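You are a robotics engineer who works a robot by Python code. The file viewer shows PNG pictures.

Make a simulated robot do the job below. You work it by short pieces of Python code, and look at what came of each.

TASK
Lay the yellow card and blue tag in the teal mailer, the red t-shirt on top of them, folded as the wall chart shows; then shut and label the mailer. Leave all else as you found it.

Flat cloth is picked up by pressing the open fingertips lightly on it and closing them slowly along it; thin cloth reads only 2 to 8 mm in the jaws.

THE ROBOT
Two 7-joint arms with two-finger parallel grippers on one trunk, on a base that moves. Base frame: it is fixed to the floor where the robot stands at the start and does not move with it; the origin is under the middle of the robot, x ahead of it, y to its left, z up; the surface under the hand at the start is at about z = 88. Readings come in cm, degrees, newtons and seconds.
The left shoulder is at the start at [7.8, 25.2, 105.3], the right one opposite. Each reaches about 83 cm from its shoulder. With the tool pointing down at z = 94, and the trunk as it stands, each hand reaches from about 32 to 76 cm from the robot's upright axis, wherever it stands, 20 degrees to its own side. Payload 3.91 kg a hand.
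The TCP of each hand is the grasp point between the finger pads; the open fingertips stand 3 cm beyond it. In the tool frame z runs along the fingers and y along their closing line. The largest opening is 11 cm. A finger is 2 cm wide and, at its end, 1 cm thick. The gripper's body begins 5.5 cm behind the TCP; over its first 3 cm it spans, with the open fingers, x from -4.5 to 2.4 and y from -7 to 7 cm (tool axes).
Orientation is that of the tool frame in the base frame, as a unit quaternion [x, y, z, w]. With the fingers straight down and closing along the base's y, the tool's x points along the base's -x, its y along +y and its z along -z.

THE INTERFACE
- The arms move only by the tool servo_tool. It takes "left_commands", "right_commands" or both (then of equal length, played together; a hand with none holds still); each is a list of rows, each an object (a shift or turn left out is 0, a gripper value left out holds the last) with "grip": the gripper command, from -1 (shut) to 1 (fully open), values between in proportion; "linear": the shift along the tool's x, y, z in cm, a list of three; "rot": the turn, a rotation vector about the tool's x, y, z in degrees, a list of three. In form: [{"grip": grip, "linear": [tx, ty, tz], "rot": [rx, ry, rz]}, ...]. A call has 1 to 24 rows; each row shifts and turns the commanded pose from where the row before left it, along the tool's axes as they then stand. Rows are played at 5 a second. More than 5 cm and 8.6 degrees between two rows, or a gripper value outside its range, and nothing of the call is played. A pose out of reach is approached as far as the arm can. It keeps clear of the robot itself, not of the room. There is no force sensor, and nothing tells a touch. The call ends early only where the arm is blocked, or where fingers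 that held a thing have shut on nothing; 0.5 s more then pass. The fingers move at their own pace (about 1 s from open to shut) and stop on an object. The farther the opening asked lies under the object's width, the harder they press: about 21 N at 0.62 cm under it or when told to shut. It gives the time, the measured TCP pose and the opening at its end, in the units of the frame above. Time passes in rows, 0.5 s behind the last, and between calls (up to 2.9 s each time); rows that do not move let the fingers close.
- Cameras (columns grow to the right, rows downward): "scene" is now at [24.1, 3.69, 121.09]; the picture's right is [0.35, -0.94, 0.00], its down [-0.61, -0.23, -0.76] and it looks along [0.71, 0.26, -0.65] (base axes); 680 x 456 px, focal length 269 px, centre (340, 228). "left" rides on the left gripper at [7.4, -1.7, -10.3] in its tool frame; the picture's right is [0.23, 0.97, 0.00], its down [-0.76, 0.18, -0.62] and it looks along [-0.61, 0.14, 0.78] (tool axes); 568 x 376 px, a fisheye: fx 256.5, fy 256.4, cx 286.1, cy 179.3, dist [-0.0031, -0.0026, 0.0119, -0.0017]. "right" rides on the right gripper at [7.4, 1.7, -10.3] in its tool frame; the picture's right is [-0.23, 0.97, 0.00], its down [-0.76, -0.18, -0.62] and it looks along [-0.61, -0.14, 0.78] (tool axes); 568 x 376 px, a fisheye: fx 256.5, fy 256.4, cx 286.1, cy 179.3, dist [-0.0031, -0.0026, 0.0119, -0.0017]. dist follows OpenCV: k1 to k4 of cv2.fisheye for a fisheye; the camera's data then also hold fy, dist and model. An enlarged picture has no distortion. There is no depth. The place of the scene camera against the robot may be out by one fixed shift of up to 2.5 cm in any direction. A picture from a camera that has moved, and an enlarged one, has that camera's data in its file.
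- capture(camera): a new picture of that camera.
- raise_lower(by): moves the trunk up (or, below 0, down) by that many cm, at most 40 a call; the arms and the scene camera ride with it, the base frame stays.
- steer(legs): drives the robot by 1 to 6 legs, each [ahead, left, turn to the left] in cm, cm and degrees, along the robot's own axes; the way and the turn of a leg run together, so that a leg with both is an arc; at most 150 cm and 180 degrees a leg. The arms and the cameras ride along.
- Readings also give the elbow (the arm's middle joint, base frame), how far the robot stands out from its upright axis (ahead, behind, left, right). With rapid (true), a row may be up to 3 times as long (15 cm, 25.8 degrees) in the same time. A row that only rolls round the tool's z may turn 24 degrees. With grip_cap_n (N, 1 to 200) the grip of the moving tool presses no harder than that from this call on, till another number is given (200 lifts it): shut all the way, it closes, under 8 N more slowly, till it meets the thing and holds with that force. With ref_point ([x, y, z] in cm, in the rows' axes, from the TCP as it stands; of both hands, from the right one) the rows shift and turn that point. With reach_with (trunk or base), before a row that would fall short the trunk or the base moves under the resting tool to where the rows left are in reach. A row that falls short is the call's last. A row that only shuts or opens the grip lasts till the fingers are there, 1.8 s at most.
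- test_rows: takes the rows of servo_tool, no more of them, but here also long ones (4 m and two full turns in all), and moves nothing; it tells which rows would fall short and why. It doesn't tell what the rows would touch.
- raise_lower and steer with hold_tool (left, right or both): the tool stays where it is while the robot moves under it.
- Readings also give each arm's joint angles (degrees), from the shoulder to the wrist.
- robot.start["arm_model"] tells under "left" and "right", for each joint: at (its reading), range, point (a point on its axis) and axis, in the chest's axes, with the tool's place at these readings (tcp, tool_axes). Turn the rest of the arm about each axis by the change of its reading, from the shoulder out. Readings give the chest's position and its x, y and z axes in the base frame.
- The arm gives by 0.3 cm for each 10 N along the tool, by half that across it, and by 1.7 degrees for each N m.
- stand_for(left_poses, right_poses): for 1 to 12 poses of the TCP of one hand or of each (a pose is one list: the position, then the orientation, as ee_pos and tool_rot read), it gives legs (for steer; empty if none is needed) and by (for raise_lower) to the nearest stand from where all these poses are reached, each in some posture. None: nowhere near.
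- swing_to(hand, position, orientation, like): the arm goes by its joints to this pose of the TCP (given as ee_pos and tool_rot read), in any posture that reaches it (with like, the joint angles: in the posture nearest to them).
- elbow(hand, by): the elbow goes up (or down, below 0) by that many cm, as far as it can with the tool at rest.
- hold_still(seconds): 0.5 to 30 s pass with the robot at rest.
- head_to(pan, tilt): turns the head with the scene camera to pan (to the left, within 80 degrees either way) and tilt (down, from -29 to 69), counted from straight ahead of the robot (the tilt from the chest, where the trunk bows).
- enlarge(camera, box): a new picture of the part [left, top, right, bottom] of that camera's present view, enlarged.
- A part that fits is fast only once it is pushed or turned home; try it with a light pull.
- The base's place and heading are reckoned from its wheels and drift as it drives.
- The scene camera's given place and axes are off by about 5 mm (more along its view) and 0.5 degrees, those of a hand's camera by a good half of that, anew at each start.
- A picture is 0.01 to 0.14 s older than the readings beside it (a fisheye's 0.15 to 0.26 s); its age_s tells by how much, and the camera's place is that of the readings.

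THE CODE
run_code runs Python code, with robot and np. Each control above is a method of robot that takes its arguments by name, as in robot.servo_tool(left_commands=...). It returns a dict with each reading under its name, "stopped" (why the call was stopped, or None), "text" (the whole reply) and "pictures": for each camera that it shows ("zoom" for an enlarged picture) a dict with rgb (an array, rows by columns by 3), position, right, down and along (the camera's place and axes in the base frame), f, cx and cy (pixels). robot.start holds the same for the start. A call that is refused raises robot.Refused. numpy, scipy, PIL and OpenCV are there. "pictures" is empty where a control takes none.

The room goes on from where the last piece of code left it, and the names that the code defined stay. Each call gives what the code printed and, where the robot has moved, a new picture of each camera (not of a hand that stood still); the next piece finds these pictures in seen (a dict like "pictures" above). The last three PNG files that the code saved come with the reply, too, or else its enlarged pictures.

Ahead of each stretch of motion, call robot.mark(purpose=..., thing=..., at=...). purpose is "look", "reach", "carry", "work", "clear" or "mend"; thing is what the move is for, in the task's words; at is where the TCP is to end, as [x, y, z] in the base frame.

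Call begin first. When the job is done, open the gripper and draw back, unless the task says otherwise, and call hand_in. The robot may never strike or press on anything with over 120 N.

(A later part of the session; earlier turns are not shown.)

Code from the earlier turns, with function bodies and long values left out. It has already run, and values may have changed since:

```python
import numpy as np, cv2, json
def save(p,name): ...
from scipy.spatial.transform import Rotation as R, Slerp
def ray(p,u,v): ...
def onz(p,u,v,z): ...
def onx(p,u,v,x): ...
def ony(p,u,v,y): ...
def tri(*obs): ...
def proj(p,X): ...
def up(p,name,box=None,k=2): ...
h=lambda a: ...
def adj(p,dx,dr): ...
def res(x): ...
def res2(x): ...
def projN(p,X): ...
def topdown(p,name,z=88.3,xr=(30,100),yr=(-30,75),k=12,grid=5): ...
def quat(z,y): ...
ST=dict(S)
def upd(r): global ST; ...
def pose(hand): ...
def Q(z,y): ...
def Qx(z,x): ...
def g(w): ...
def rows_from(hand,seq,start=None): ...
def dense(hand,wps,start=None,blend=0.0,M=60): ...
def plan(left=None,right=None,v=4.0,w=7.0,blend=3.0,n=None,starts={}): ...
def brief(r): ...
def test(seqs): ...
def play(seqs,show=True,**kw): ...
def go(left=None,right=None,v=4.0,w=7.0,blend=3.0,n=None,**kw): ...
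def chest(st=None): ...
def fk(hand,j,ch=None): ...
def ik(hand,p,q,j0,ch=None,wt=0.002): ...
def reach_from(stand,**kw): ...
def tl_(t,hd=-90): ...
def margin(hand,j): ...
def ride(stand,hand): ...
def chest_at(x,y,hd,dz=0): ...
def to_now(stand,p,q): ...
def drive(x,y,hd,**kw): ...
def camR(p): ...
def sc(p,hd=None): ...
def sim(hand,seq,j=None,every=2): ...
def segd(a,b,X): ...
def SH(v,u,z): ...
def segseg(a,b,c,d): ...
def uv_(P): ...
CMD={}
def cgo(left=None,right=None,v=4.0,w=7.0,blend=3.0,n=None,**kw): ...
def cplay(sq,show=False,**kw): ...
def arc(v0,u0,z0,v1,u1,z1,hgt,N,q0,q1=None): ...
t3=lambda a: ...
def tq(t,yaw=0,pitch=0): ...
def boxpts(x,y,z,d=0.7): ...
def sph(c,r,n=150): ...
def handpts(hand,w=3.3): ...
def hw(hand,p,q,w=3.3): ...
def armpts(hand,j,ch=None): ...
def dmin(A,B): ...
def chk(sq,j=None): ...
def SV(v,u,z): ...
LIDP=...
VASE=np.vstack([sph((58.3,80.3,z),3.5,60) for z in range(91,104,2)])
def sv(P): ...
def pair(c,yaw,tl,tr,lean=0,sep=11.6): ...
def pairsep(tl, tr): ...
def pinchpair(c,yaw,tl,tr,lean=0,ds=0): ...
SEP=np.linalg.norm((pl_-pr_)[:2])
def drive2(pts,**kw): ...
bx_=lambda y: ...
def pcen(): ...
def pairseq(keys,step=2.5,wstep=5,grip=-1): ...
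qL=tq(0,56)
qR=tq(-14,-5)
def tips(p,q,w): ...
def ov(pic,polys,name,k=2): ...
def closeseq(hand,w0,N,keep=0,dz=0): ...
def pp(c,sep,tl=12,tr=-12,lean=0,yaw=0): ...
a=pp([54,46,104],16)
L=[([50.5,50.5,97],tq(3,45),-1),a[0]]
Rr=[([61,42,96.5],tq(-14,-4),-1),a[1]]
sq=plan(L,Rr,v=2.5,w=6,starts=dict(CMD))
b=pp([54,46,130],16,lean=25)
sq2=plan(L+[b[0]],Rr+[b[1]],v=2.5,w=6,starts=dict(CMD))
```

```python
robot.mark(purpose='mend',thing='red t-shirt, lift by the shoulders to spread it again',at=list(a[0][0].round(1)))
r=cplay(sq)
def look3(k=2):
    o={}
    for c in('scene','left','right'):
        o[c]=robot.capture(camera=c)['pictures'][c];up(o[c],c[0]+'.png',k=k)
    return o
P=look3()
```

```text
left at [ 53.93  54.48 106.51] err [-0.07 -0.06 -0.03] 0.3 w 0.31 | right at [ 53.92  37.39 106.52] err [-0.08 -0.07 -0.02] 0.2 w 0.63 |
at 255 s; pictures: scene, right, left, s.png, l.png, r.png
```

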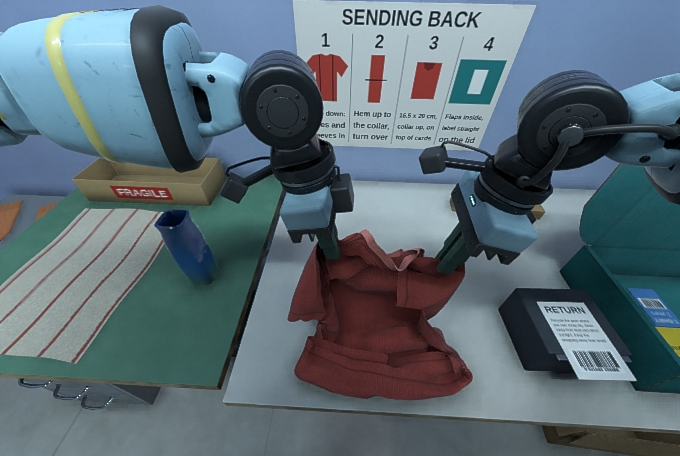

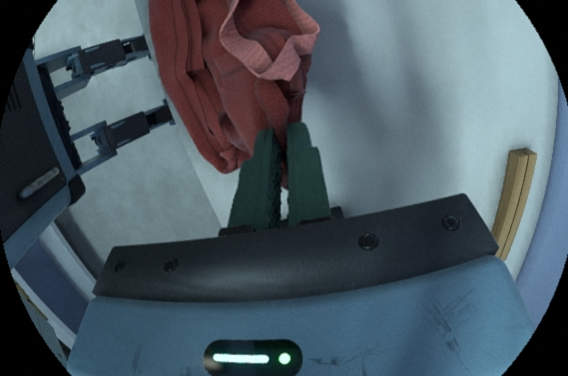

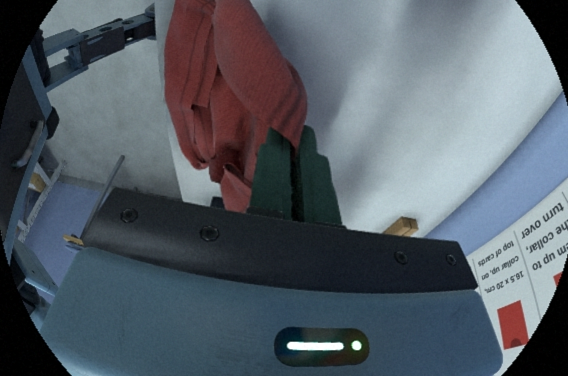

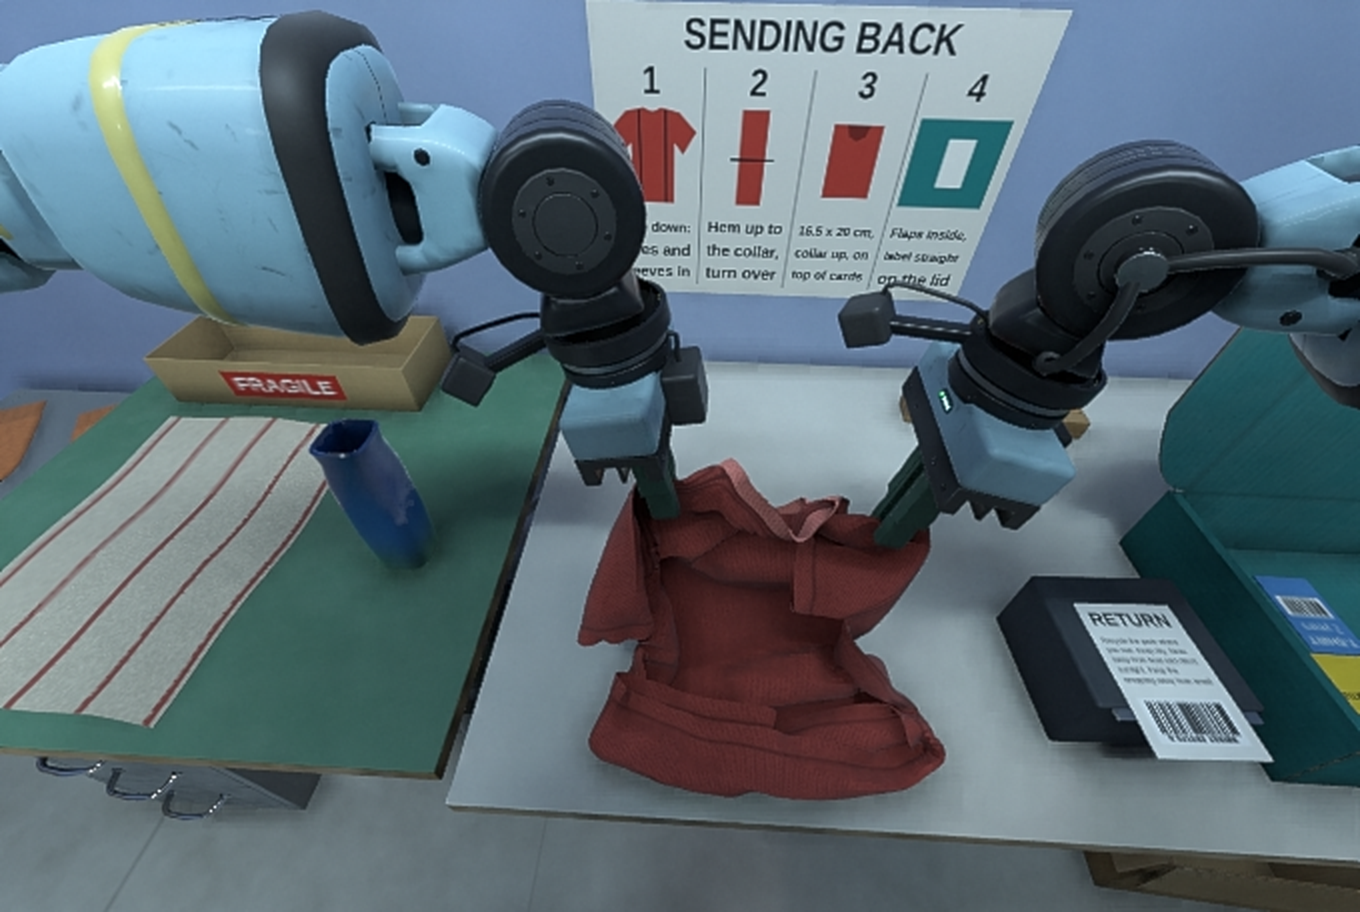

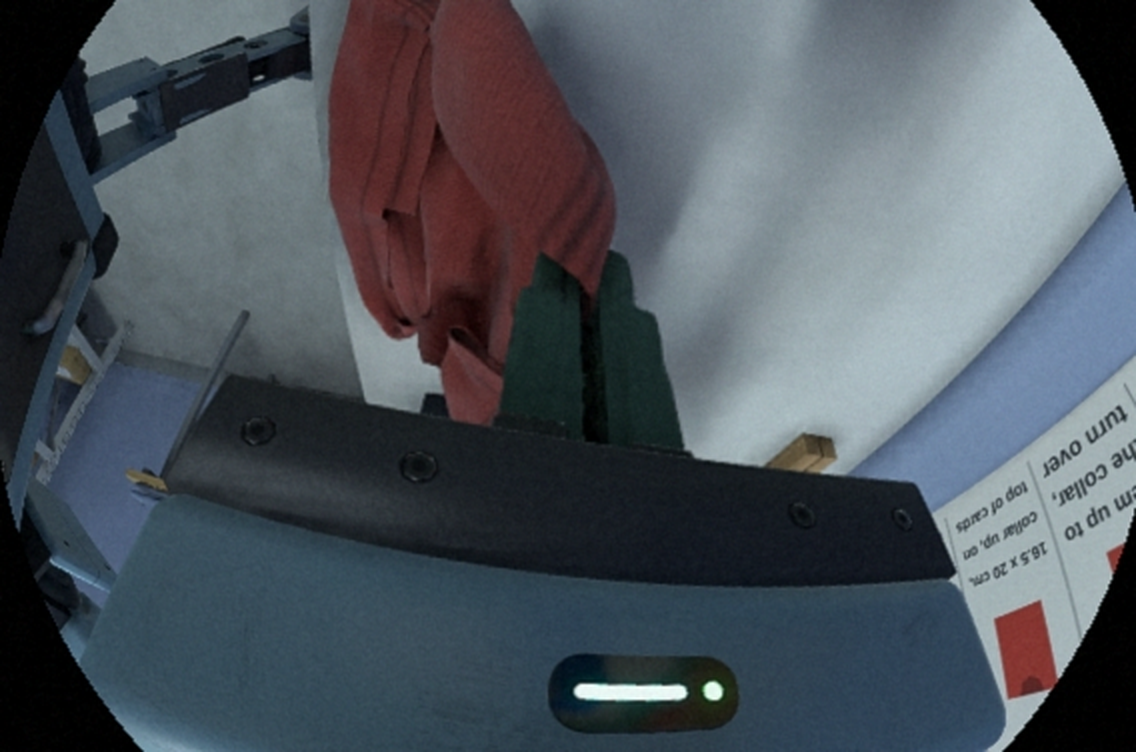

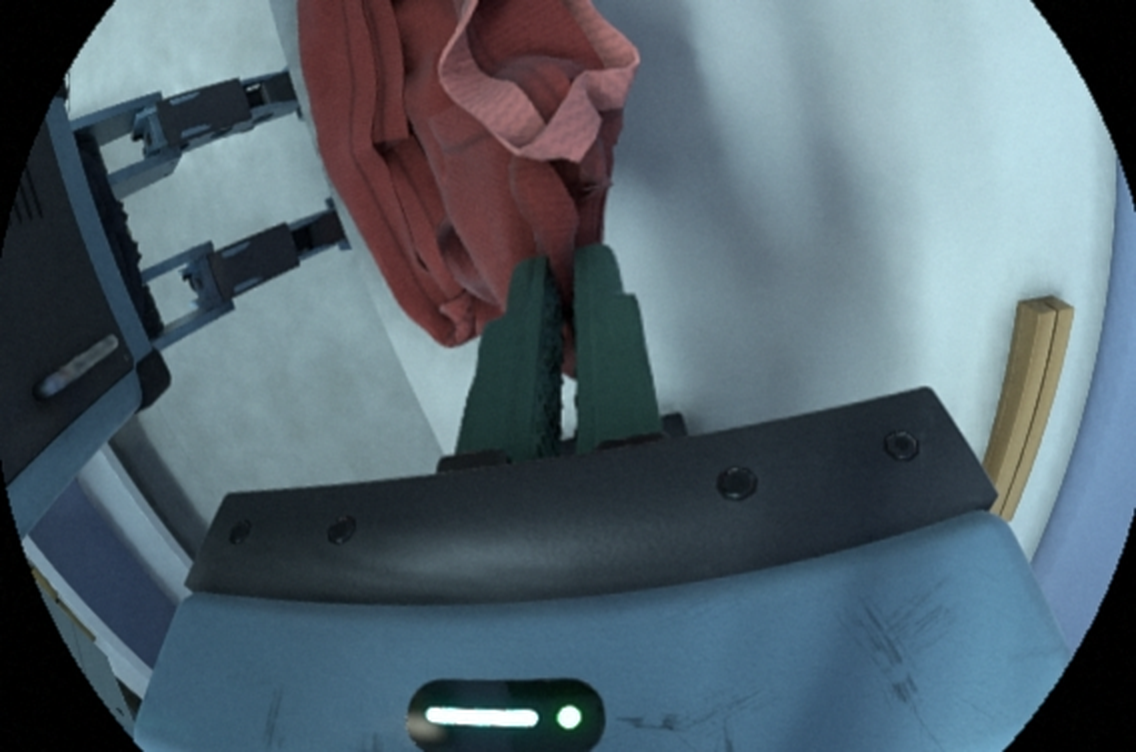

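```python
b=pp([54,46,130],18,lean=25)
sq2=plan([b[0]],[b[1]],v=3,w=6,starts=dict(CMD));test(sq2)
robot.mark(purpose='mend',thing='red t-shirt, hang it out',at=list(b[0][0].round(1)))
r=cplay(sq2);brief(r)
P=look3()
```

```text
TEST 10 rows: every row is in reach
 left at [ 52.85  55.56 132.27] err [-0.08  0.02 -0.03] 0.2 w 0.31 | right at [ 52.86  36.42 132.33] err [-0.07 -0.04  0.03] 0.1 w 0.61 |
t 257.6 stopped None
  left [52.85, 55.56, 132.27] [0.703, 0.669, 0.081, 0.225] w 0.31 elb [36.51, 87.7, 139.9] j [150.8, 27.2, -86.4, 100.1, 109.2, -85.9, -16.9]
  right [52.86, 36.42, 132.33] [0.671, 0.702, 0.225, 0.08] w 0.61 elb [35.31, 5.41, 137.81] j [151.8, 40.4, -86.9, 106.4, -69.6, 88.8, -20.8]
  base [9.69, 49.15, 1.3] chest [12.18, 49.43, 120.27]
at 259 s; pictures: scene, right, left, s.png, l.png, r.png
```

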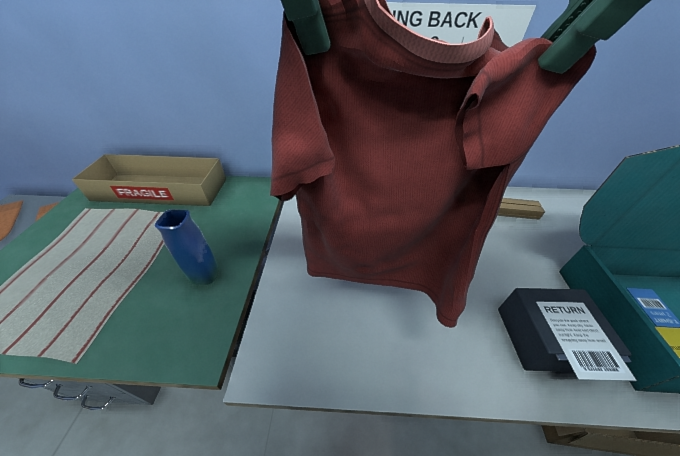

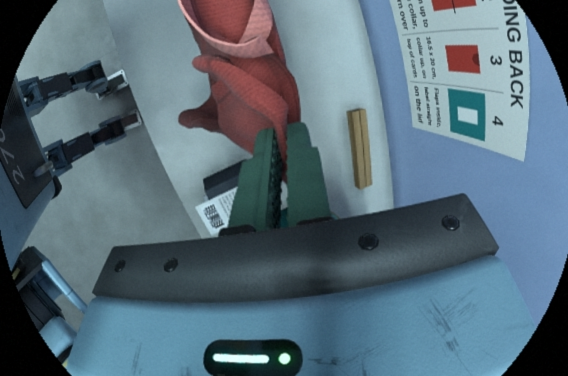

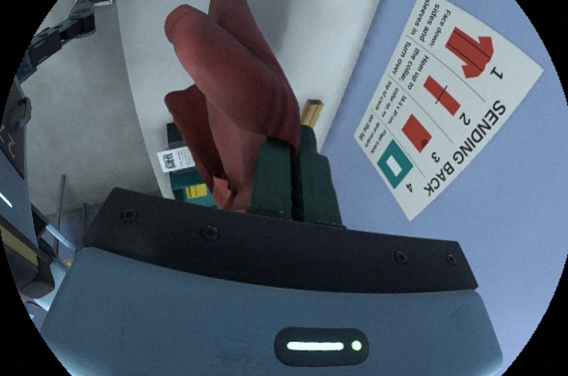

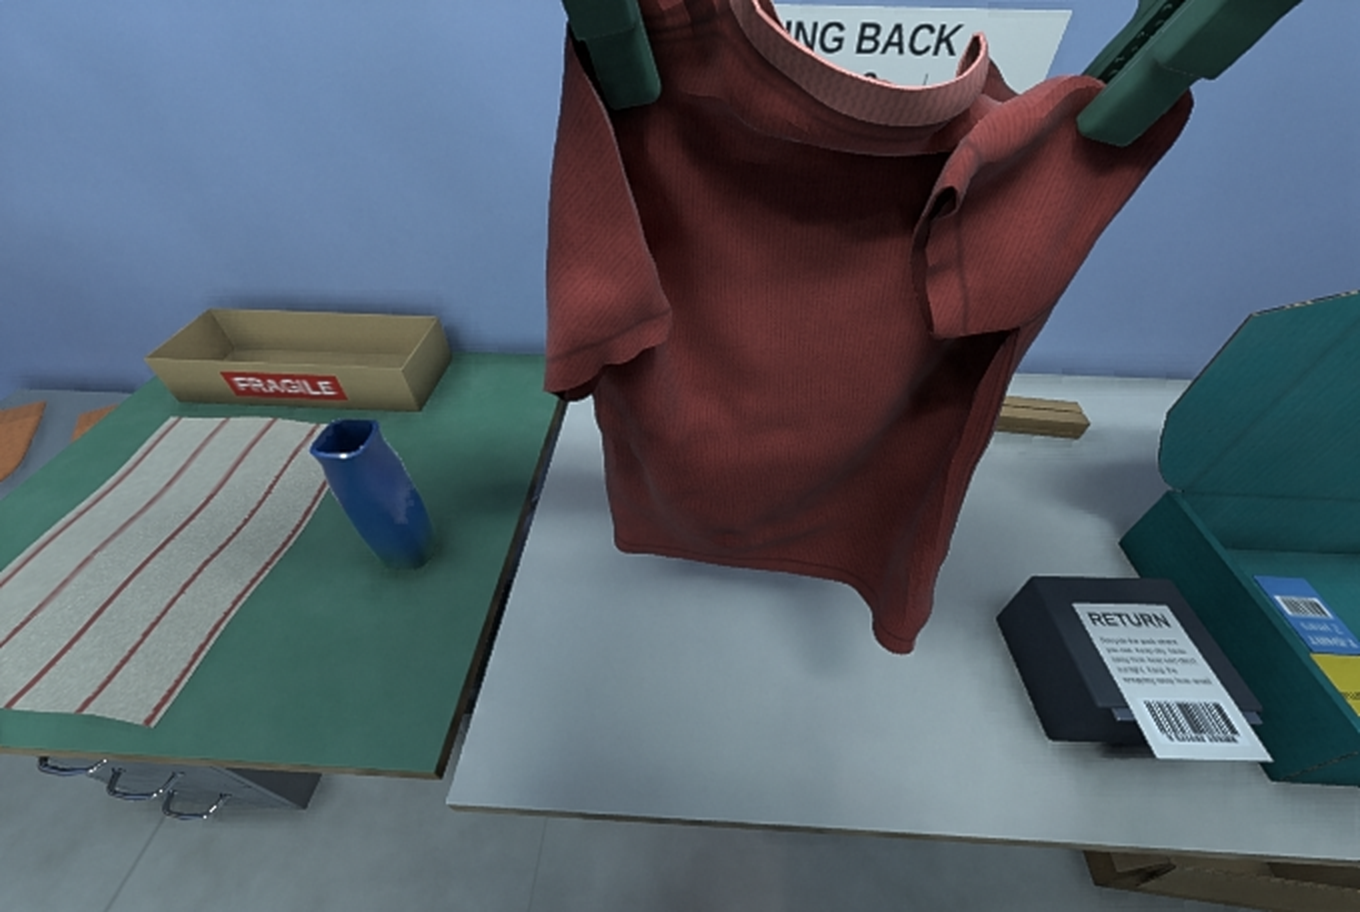

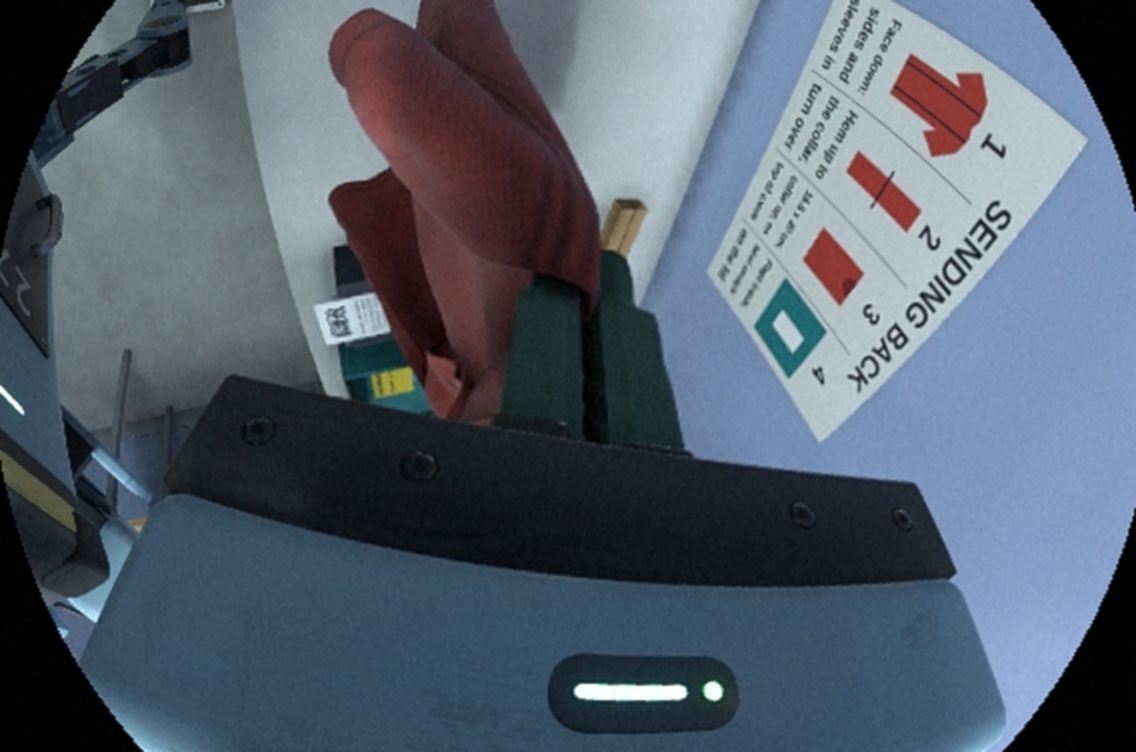

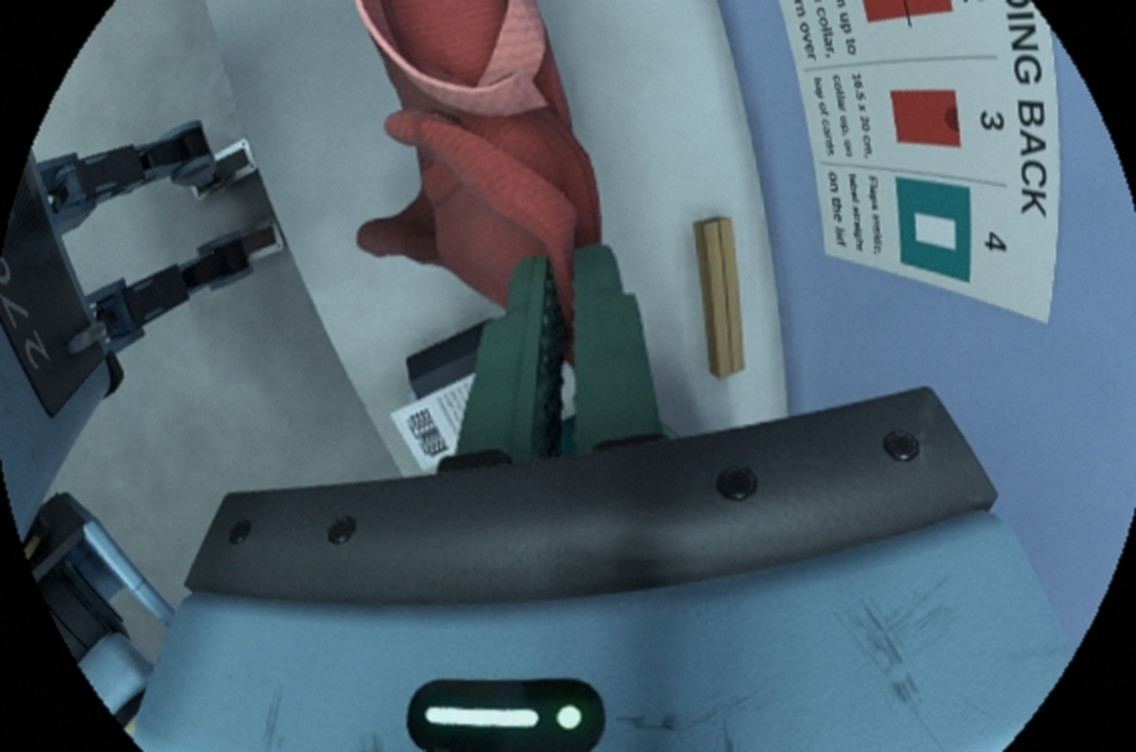

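```python
robot.mark(purpose='mend',thing='red t-shirt, lay it face down',at=[35,52.5,132.3])
r=drive2([(-8.5,46.0,0.0)])
```

```text
t 260.7 stopped None
  left [35.73, 51.4, 132.22] [0.712, 0.66, 0.078, 0.226] w 0.31 elb [20.21, 84.01, 139.91] j [150.8, 27.3, -86.4, 100.2, 109.2, -85.9, -16.8]
  right [35.27, 32.27, 132.26] [0.68, 0.694, 0.223, 0.082] w 0.61 elb [16.78, 1.71, 137.81] j [151.8, 40.4, -87.0, 106.4, -69.6, 88.7, -20.8]
  base [-7.98, 46.03, -0.2] chest [-5.08, 46.32, 120.29]
at 261 s; pictures: scene, right, left
```

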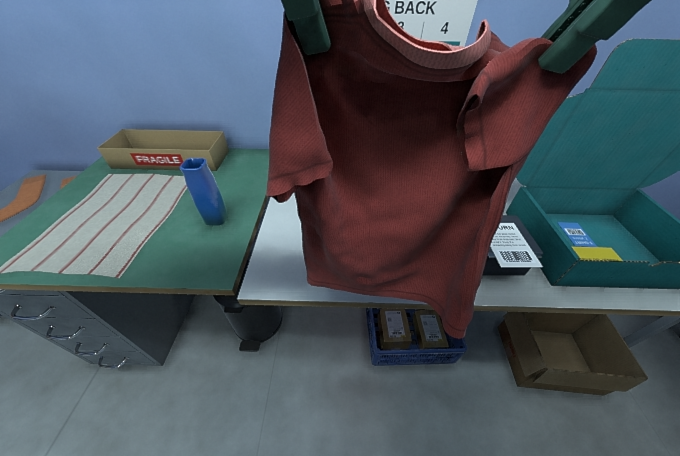

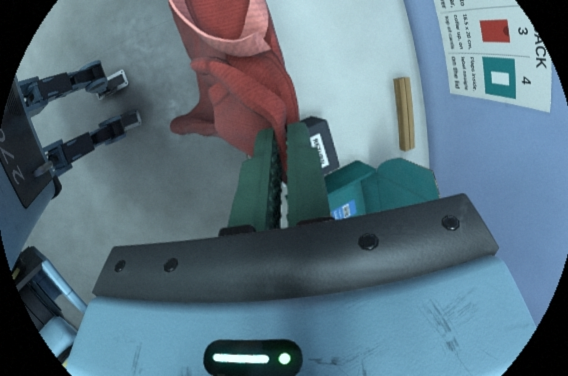

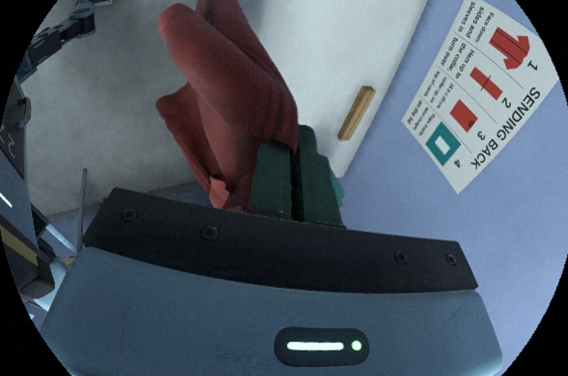

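```python
P=look3();s=sc(P['scene'])
for px in[(238,299),(300,301.5),(500,307.5),(600,310.5),(266,203)]:print(px,onz(s,*px,88.2).round(1))
print('printer',onz(s,542,266,95.5).round(1))
a=pp([32.5,43,112],18.5,lean=5,yaw=2)
sq=plan([a[0]],[a[1]],v=3,w=6);test(sq)
```

```text
(238, 299) [36.8 68.6 88.2]
(300, 301.5) [37.2 56.6 88.2]
(500, 307.5) [39.1 18.3 88.2]
(600, 310.5) [40.1 -0.6 88.2]
(266, 203) [65.8 71.1 88.2]
printer [44.  12.2 95.5]
TEST 8 rows: every row is in reach
at 264 s; pictures: scene, s.png, l.png, r.png
```

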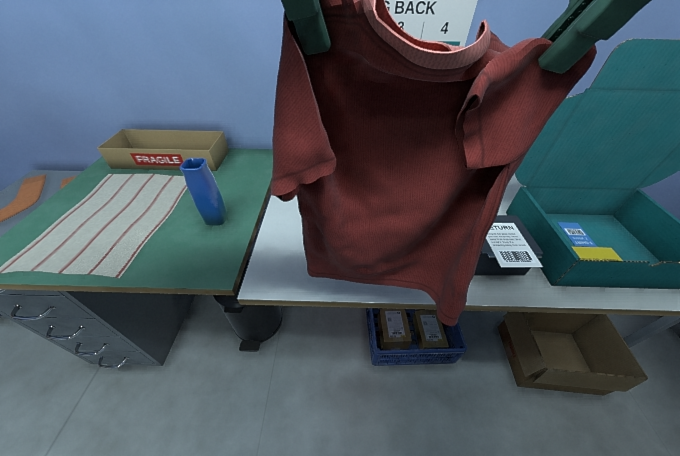

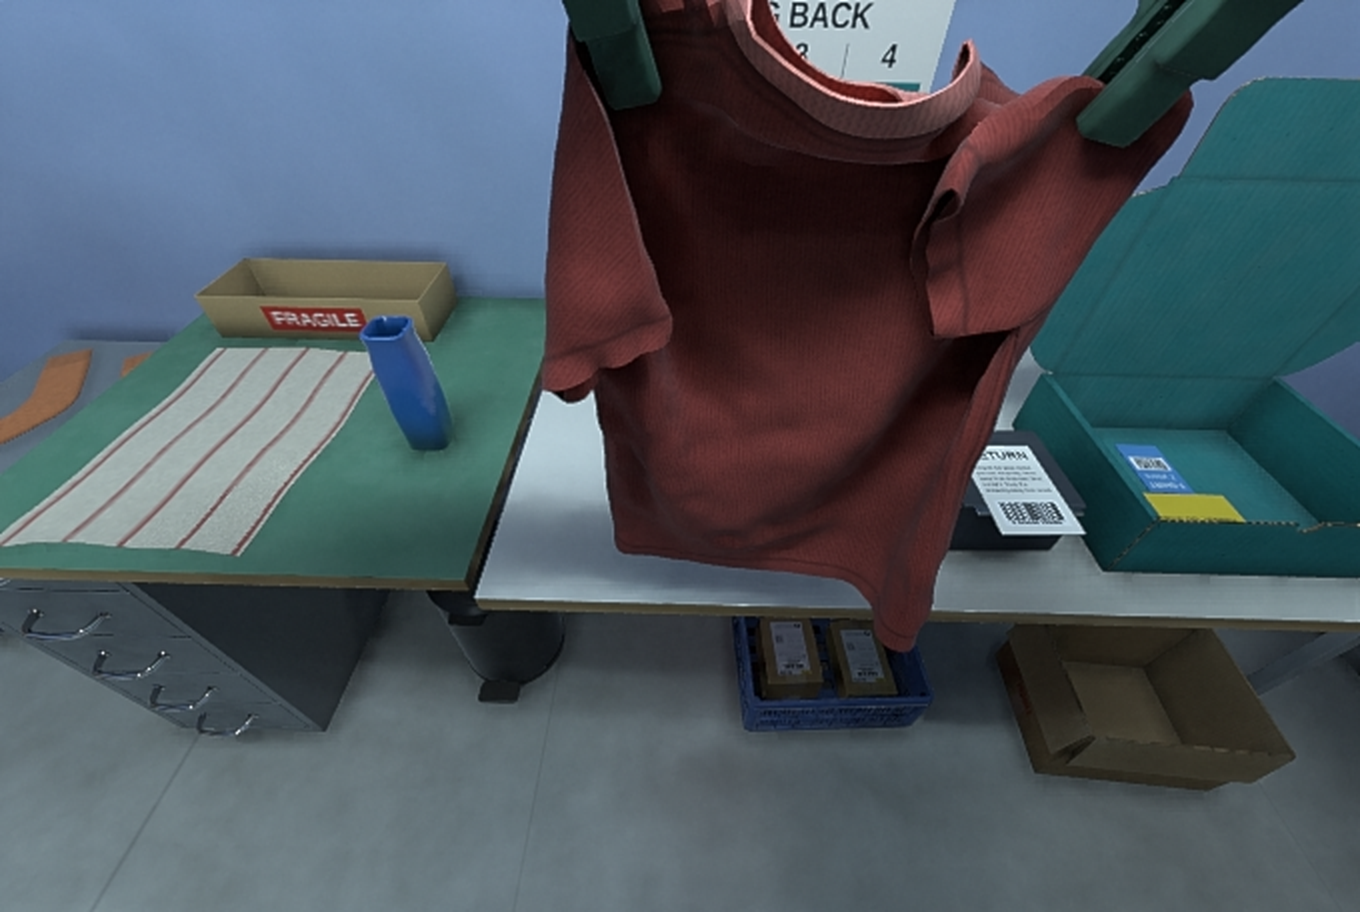

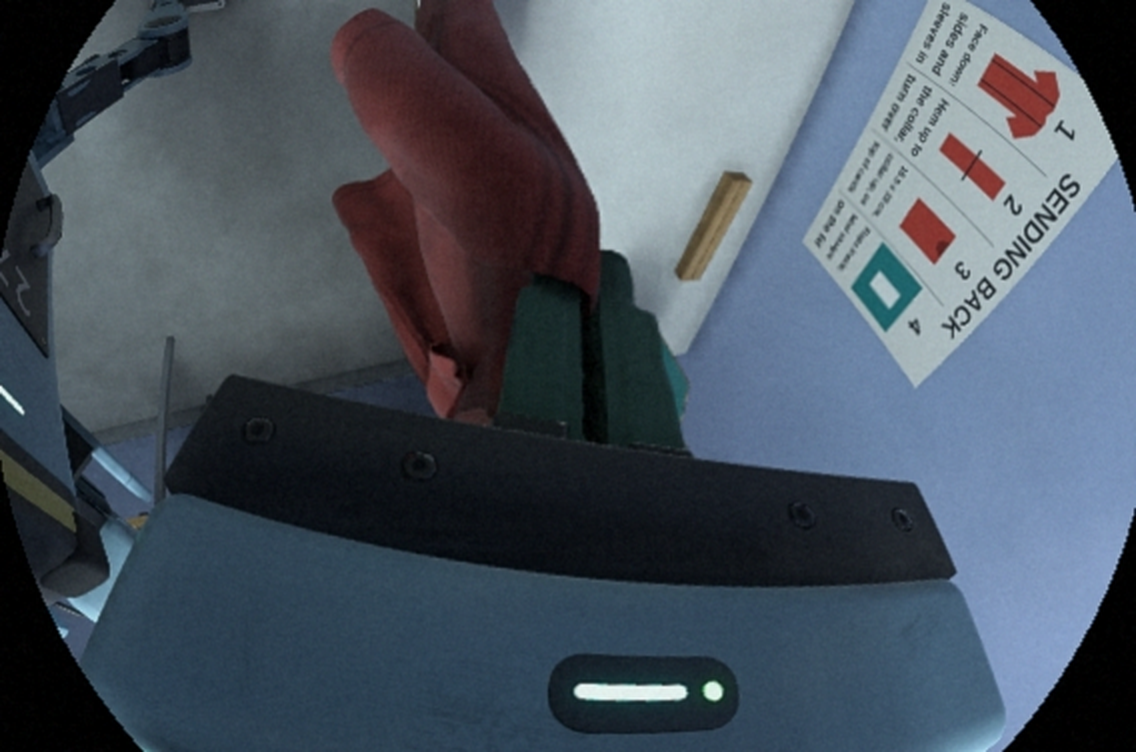

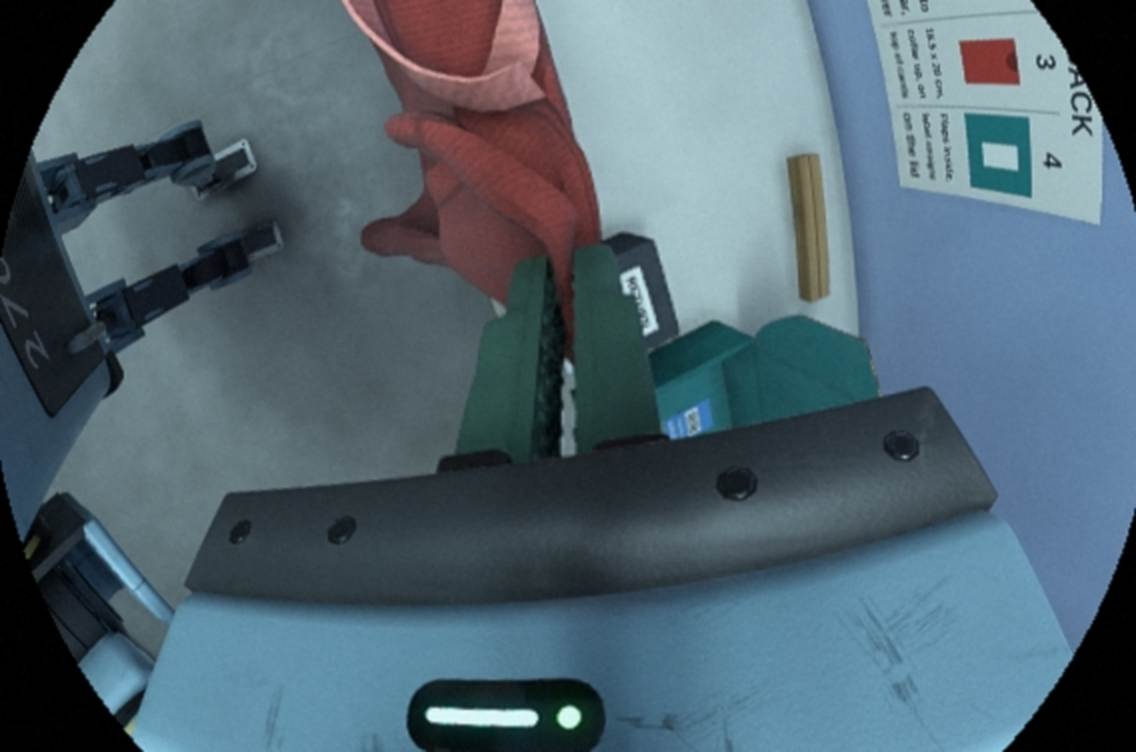

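```python
a0=pp([32.5,43,127.5],18.5,lean=20,yaw=2);a=pp([32.5,43,109],18.5,lean=0,yaw=2)
sq=plan([a0[0],a[0]],[a0[1],a[1]],v=2.5,w=6);test(sq)
robot.mark(purpose='mend',thing='red t-shirt, lay it face down',at=list(a[0][0].round(1)))
r=cplay(sq)
```

```text
TEST 11 rows: every row is in reach
 left at [ 32.07  52.8  111.64] err [-0.09  0.02  0.1 ] 0.2 w 0.31 | right at [ 32.71  33.27 111.53] err [-0.13  0.05 -0.01] 0.5 w 0.59 |
at 267 s; pictures: scene, right, left
```

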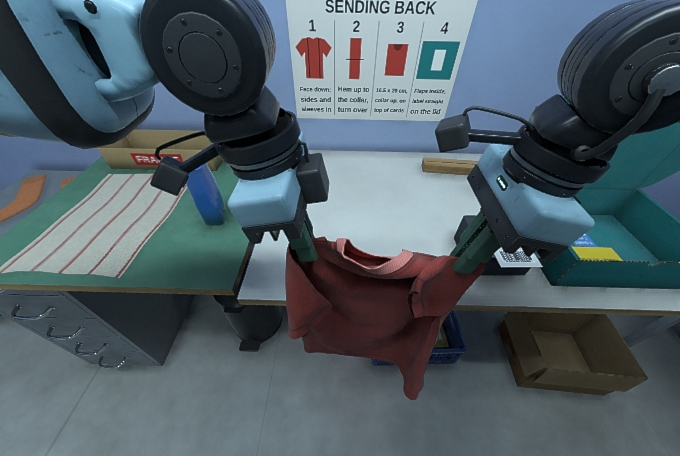

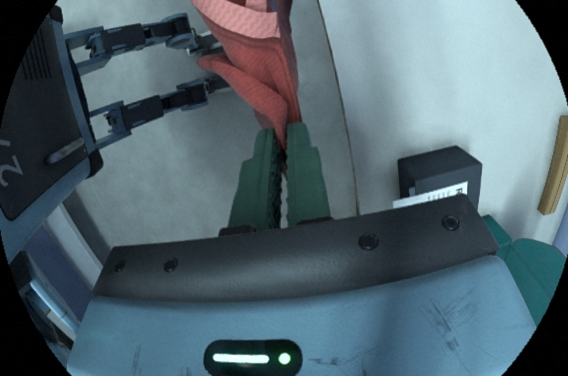

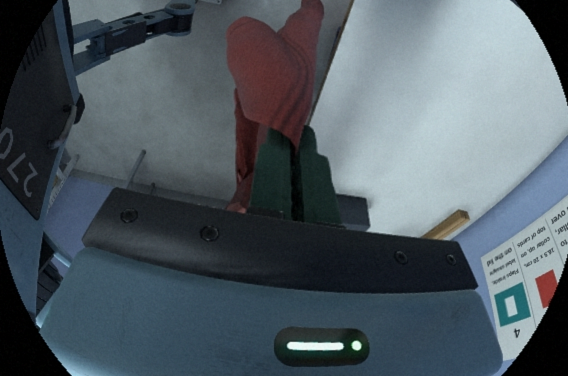

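```python
print(LIDP.shape,LIDP.min(0),LIDP.max(0));print(VASE.shape,VASE.min(0),VASE.max(0))
```

```text
(1035, 3) [ 66.  -29.5  97. ] [ 67.6  12.2 126. ]
(420, 3) [54.81 76.82 87.56] [ 61.73  83.75 106.44]
at 267 s; pictures: none, as the robot has not moved
```

```python
LID2=LIDP+np.array([0.6,1.2,0])
def simstand(stand,L,Rr,dz=0,jj=None):
    ch=chest_at(*stand,dz);J=jj or {k:np.array(ST[k+'_joint angles']) for k in('left','right')};J=dict(J)
    for a,b in zip(L,Rr):
        o=[];H={}
        for k,x in(('left',a),('right',b)):
            J[k],e=ik(k,np.array(x[0]),x[1],J[k],ch,wt=0.01);A=armpts(k,J[k],ch);H[k]=np.vstack([A,hw(k,np.array(x[0]),x[1])])
            o+=[k[0],np.round(x[0]).tolist(),round(e,1),'elb',fk(k,J[k],ch)[2][3].round().tolist(),'lid',round(dmin(H[k],LID2),1),'vase',round(dmin(H[k],VASE),1)]
        print(*o,'aa',round(dmin(H['left'],H['right']),1))
    print({k:J[k].round() for k in J});return J
for st in[(10,46,2),(14,50,2)]:
    ks=[pp(c,18.5,yaw=2,lean=l) for c,l in(([54,44,109],0),([62,44,101],0),([70,44,95],0),([79.5,44,89.5],0))]
    simstand(st,[k[0] for k in ks],[k[1] for k in ks])
```

```text
l [54.0, 54.0, 112.0] 0.0 elb [42.0, 86.0, 130.0] lid 37.9 vase 19.4 r [54.0, 34.0, 112.0] 0.0 elb [41.0, 2.0, 129.0] lid 15.6 vase 40.0 aa 9.4
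l [62.0, 54.0, 104.0] 0.0 elb [45.0, 83.0, 125.0] lid 37.3 vase 13.3 r [62.0, 34.0, 104.0] 0.0 elb [44.0, 5.0, 125.0] lid 7.8 vase 37.0 aa 9.4
l [70.0, 54.0, 98.0] 0.0 elb [47.0, 78.0, 120.0] lid 37.0 vase 9.9 r [70.0, 34.0, 98.0] 0.0 elb [47.0, 11.0, 121.0] lid 4.0 vase 37.4 aa 9.4
l [79.0, 54.0, 92.0] 2.1 elb [46.0, 65.0, 115.0] lid 37.5 vase 11.5 r [80.0, 34.0, 92.0] 1.0 elb [48.0, 25.0, 115.0] lid 7.8 vase 40.8 aa 9.4
{'left': array([103.,  -8., -99.,  12., 107., -72., -72.]), 'right': array([103.,   0., -99.,  13., -71.,  76., -79.])}
l [54.0, 54.0, 112.0] 0.0 elb [47.0, 88.0, 131.0] lid 37.9 vase 19.4 r [54.0, 34.0, 112.0] 0.0 elb [42.0, 2.0, 128.0] lid 15.3 vase 40.0 aa 9.4
l [62.0, 54.0, 104.0] 0.0 elb [49.0, 86.0, 126.0] lid 37.3 vase 12.9 r [62.0, 34.0, 104.0] 0.0 elb [45.0, 5.0, 125.0] lid 7.4 vase 37.0 aa 9.4
l [70.0, 54.0, 98.0] 0.0 elb [51.0, 82.0, 121.0] lid 37.0 vase 9.4 r [70.0, 34.0, 98.0] 0.0 elb [49.0, 9.0, 121.0] lid 3.1 vase 37.4 aa 9.4
l [79.0, 54.0, 92.0] 0.3 elb [50.0, 69.0, 115.0] lid 37.5 vase 8.3 r [80.0, 34.0, 92.0] 0.1 elb [52.0, 18.0, 117.0] lid 4.7 vase 40.8 aa 9.4
{'left': array([ 103.,   -8., -100.,   20.,  107.,  -74.,  -63.]), 'right': array([ 106.,   19., -101.,   46.,  -73.,   73.,  -66.])}
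at 267 s; pictures: none, as the robot has not moved
```

```python
ks=[pp(c,18.5,yaw=2,lean=l) for c,l in(([54,44,109],0),([62,44.5,101],2),([70,44.5,95],5),([77,44.5,89.5],8))]
simstand((13,46.5,1.5),[k[0] for k in ks],[k[1] for k in ks])
robot.mark(purpose='mend',thing='red t-shirt, draw it face down over the bench edge',at=[77,54,92])
r=drive2([(13,46.5,1.0)])
```

```text
l [54.0, 54.0, 112.0] 0.0 elb [45.0, 87.0, 130.0] lid 37.9 vase 19.4 r [54.0, 34.0, 112.0] 0.0 elb [43.0, 2.0, 129.0] lid 15.1 vase 40.0 aa 9.4
l [62.0, 54.0, 104.0] 0.0 elb [47.0, 86.0, 126.0] lid 37.8 vase 12.8 r [62.0, 35.0, 104.0] 0.0 elb [46.0, 4.0, 125.0] lid 7.7 vase 36.5 aa 9.4
l [69.0, 54.0, 98.0] 0.0 elb [49.0, 82.0, 122.0] lid 37.5 vase 9.1 r [70.0, 35.0, 98.0] 0.0 elb [49.0, 8.0, 122.0] lid 3.7 vase 36.5 aa 9.4
l [76.0, 54.0, 92.0] 0.0 elb [50.0, 77.0, 117.0] lid 37.7 vase 6.6 r [77.0, 35.0, 92.0] 0.0 elb [50.0, 13.0, 118.0] lid 3.0 vase 38.2 aa 9.4
{'left': array([ 107.,   12., -104.,   58.,   98.,  -62.,  -46.]), 'right': array([ 108.,   22., -104.,   63.,  -81.,   62.,  -52.])}
t 269.8 stopped None
  left [53.03, 53.78, 111.59] [0.685, 0.721, -0.071, 0.075] w 0.31 elb [44.99, 87.49, 130.41] j [132.0, 32.3, -95.9, 114.8, 110.7, -75.9, -6.9]
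  right [54.13, 34.23, 111.56] [0.683, 0.722, 0.072, -0.075] w 0.59 elb [43.32, 1.5, 129.2] j [132.0, 42.6, -96.7, 116.9, -68.1, 78.8, -19.3]
  base [13.49, 46.5, 1.0] chest [15.95, 46.61, 120.29]
at 270 s; pictures: scene, right, left
```

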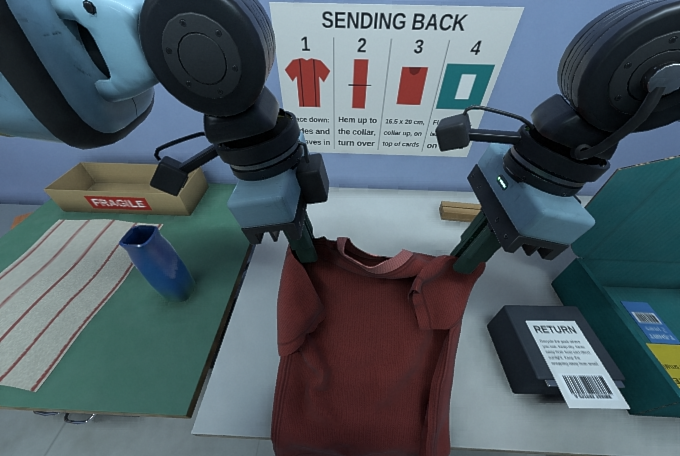

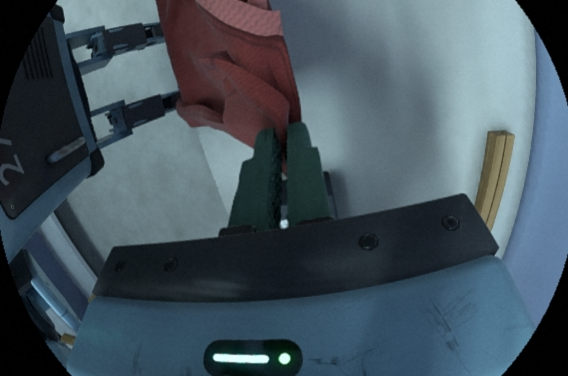

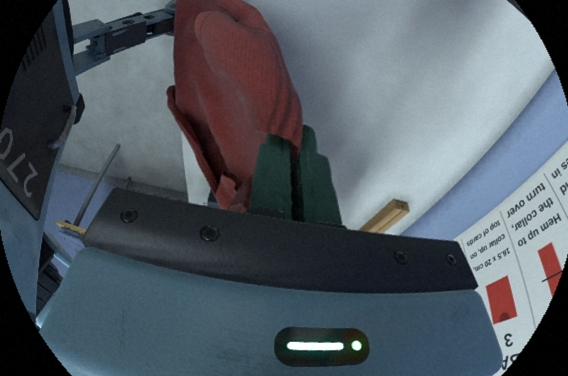

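```python
ks=[pp(c,18.5,yaw=2.5,lean=l) for c,l in(([62,44.7,100.5],2),([70,45,94.5],5),([76.5,45.2,90.0],8))]
sq=plan([k[0] for k in ks],[k[1] for k in ks],v=2.0,w=6);test(sq)
r=cplay(sq);brief(r)
P=look3()
```

```text
TEST 16 rows: every row is in reach
 left at [75.79 54.93 92.51] err [ 0.07 -0.04 -0.01] 0.2 w 0.31 | right at [76.65 35.44 92.57] err [0.08 0.04 0.05] 0.6 w 0.61 |
t 274.1 stopped None
  left [75.79, 54.93, 92.51] [0.691, 0.712, -0.024, 0.124] w 0.31 elb [50.2, 78.4, 117.69] j [107.9, 15.6, -103.2, 63.1, 96.9, -62.4, -42.8]
  right [76.65, 35.44, 92.57] [0.681, 0.721, 0.121, -0.032] w 0.61 elb [50.5, 12.91, 117.61] j [107.7, 20.7, -102.4, 63.5, -81.2, 63.5, -51.5]
  base [13.51, 46.5, 1.0] chest [16.01, 46.61, 120.3]
at 274 s; pictures: scene, right, left, s.png, l.png, r.png
```

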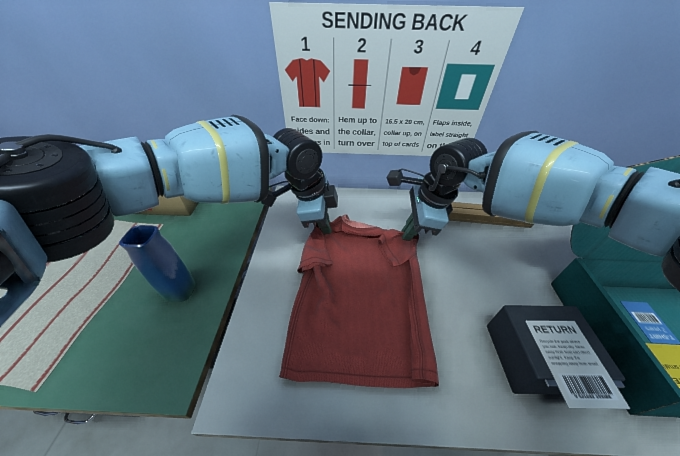

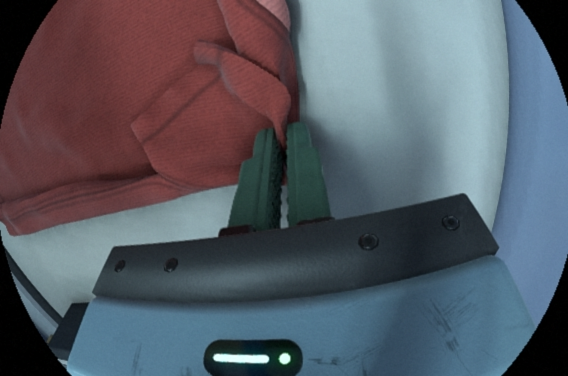

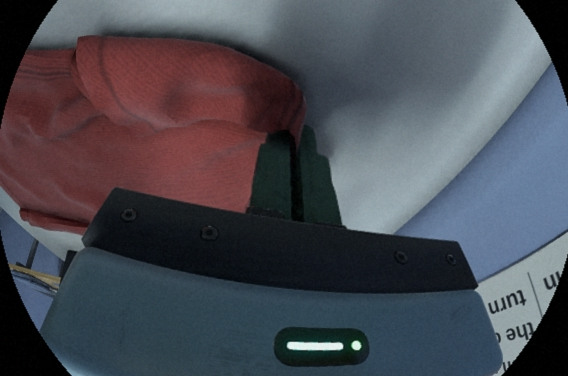

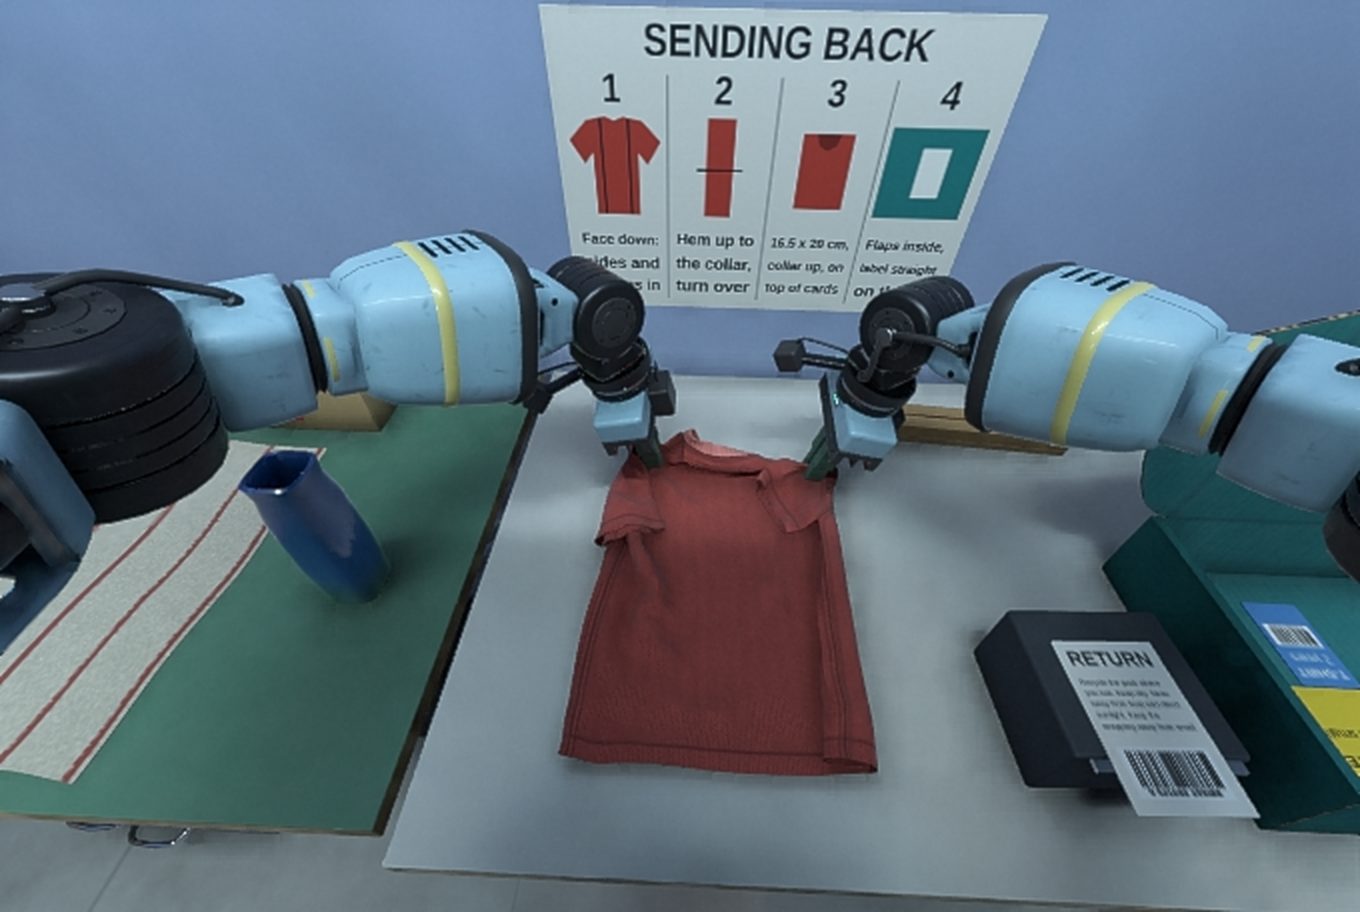

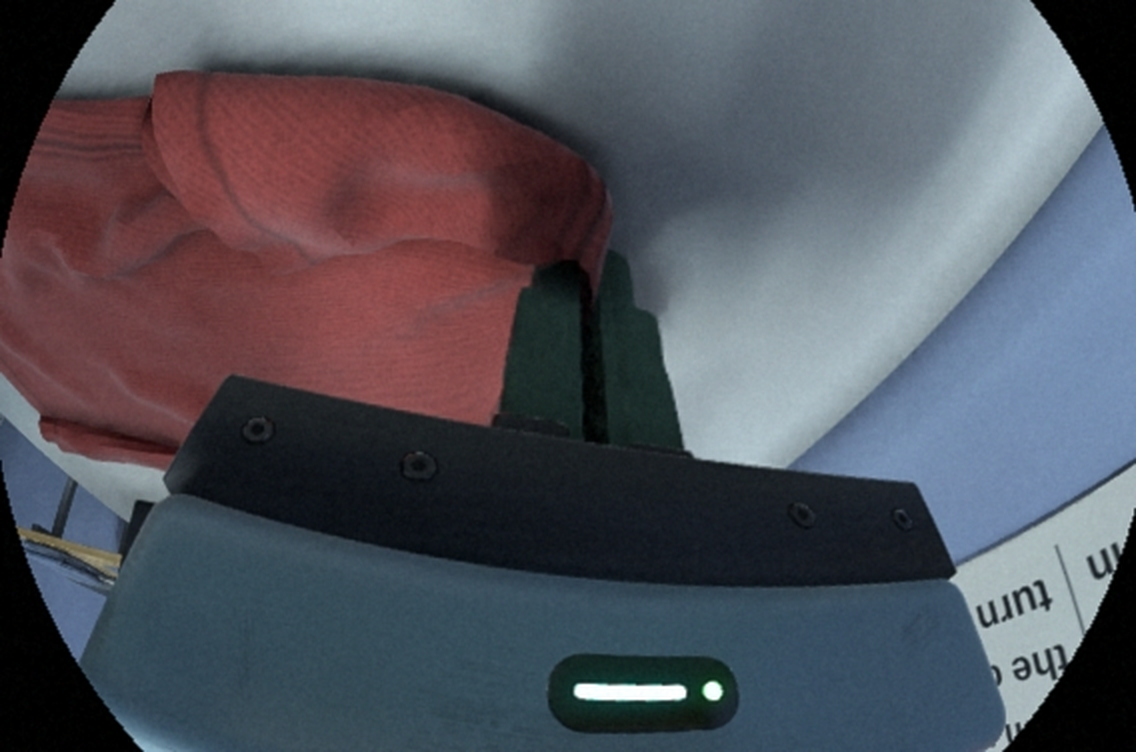

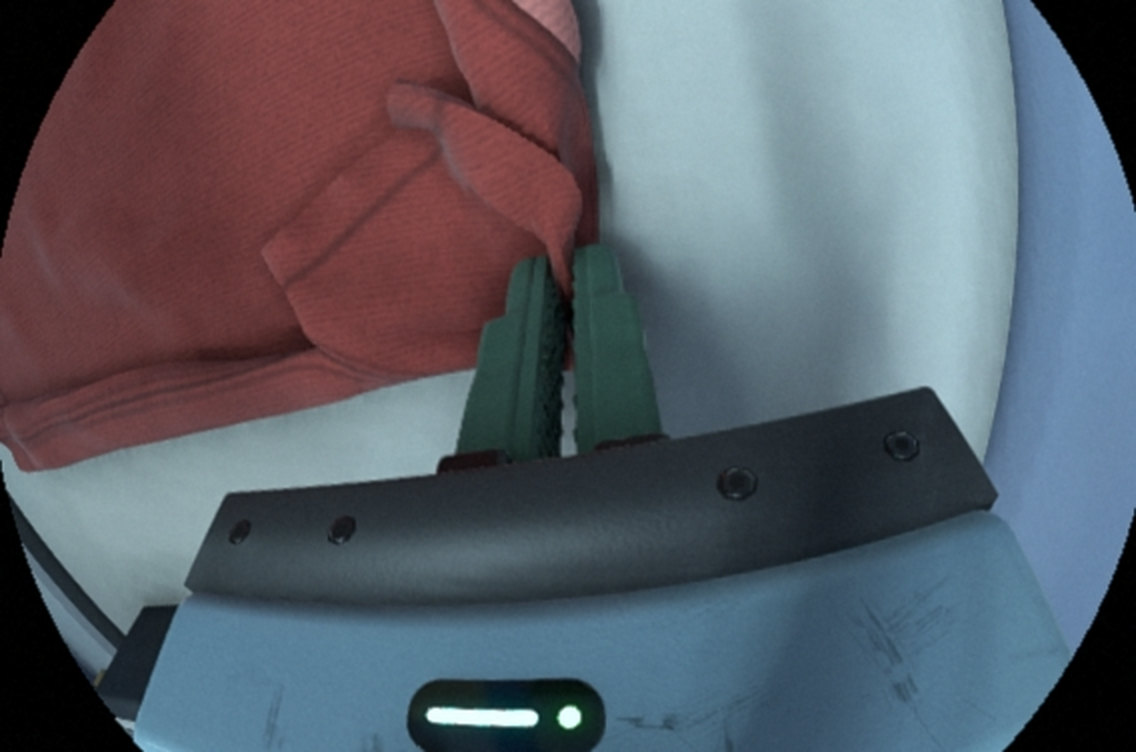

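```python
z=robot.enlarge(camera='scene',box=[255,195,465,405])['pictures']['zoom'];Z=sc(z)
print(z['rgb'].shape)
topdown(Z,'t.png',z=88.6,xr=(38,84),yr=(26,66),k=20)
up(z,'z.png',k=2)
```

```text
(456, 680, 3)
at 274 s; pictures: t.png, z.png
```

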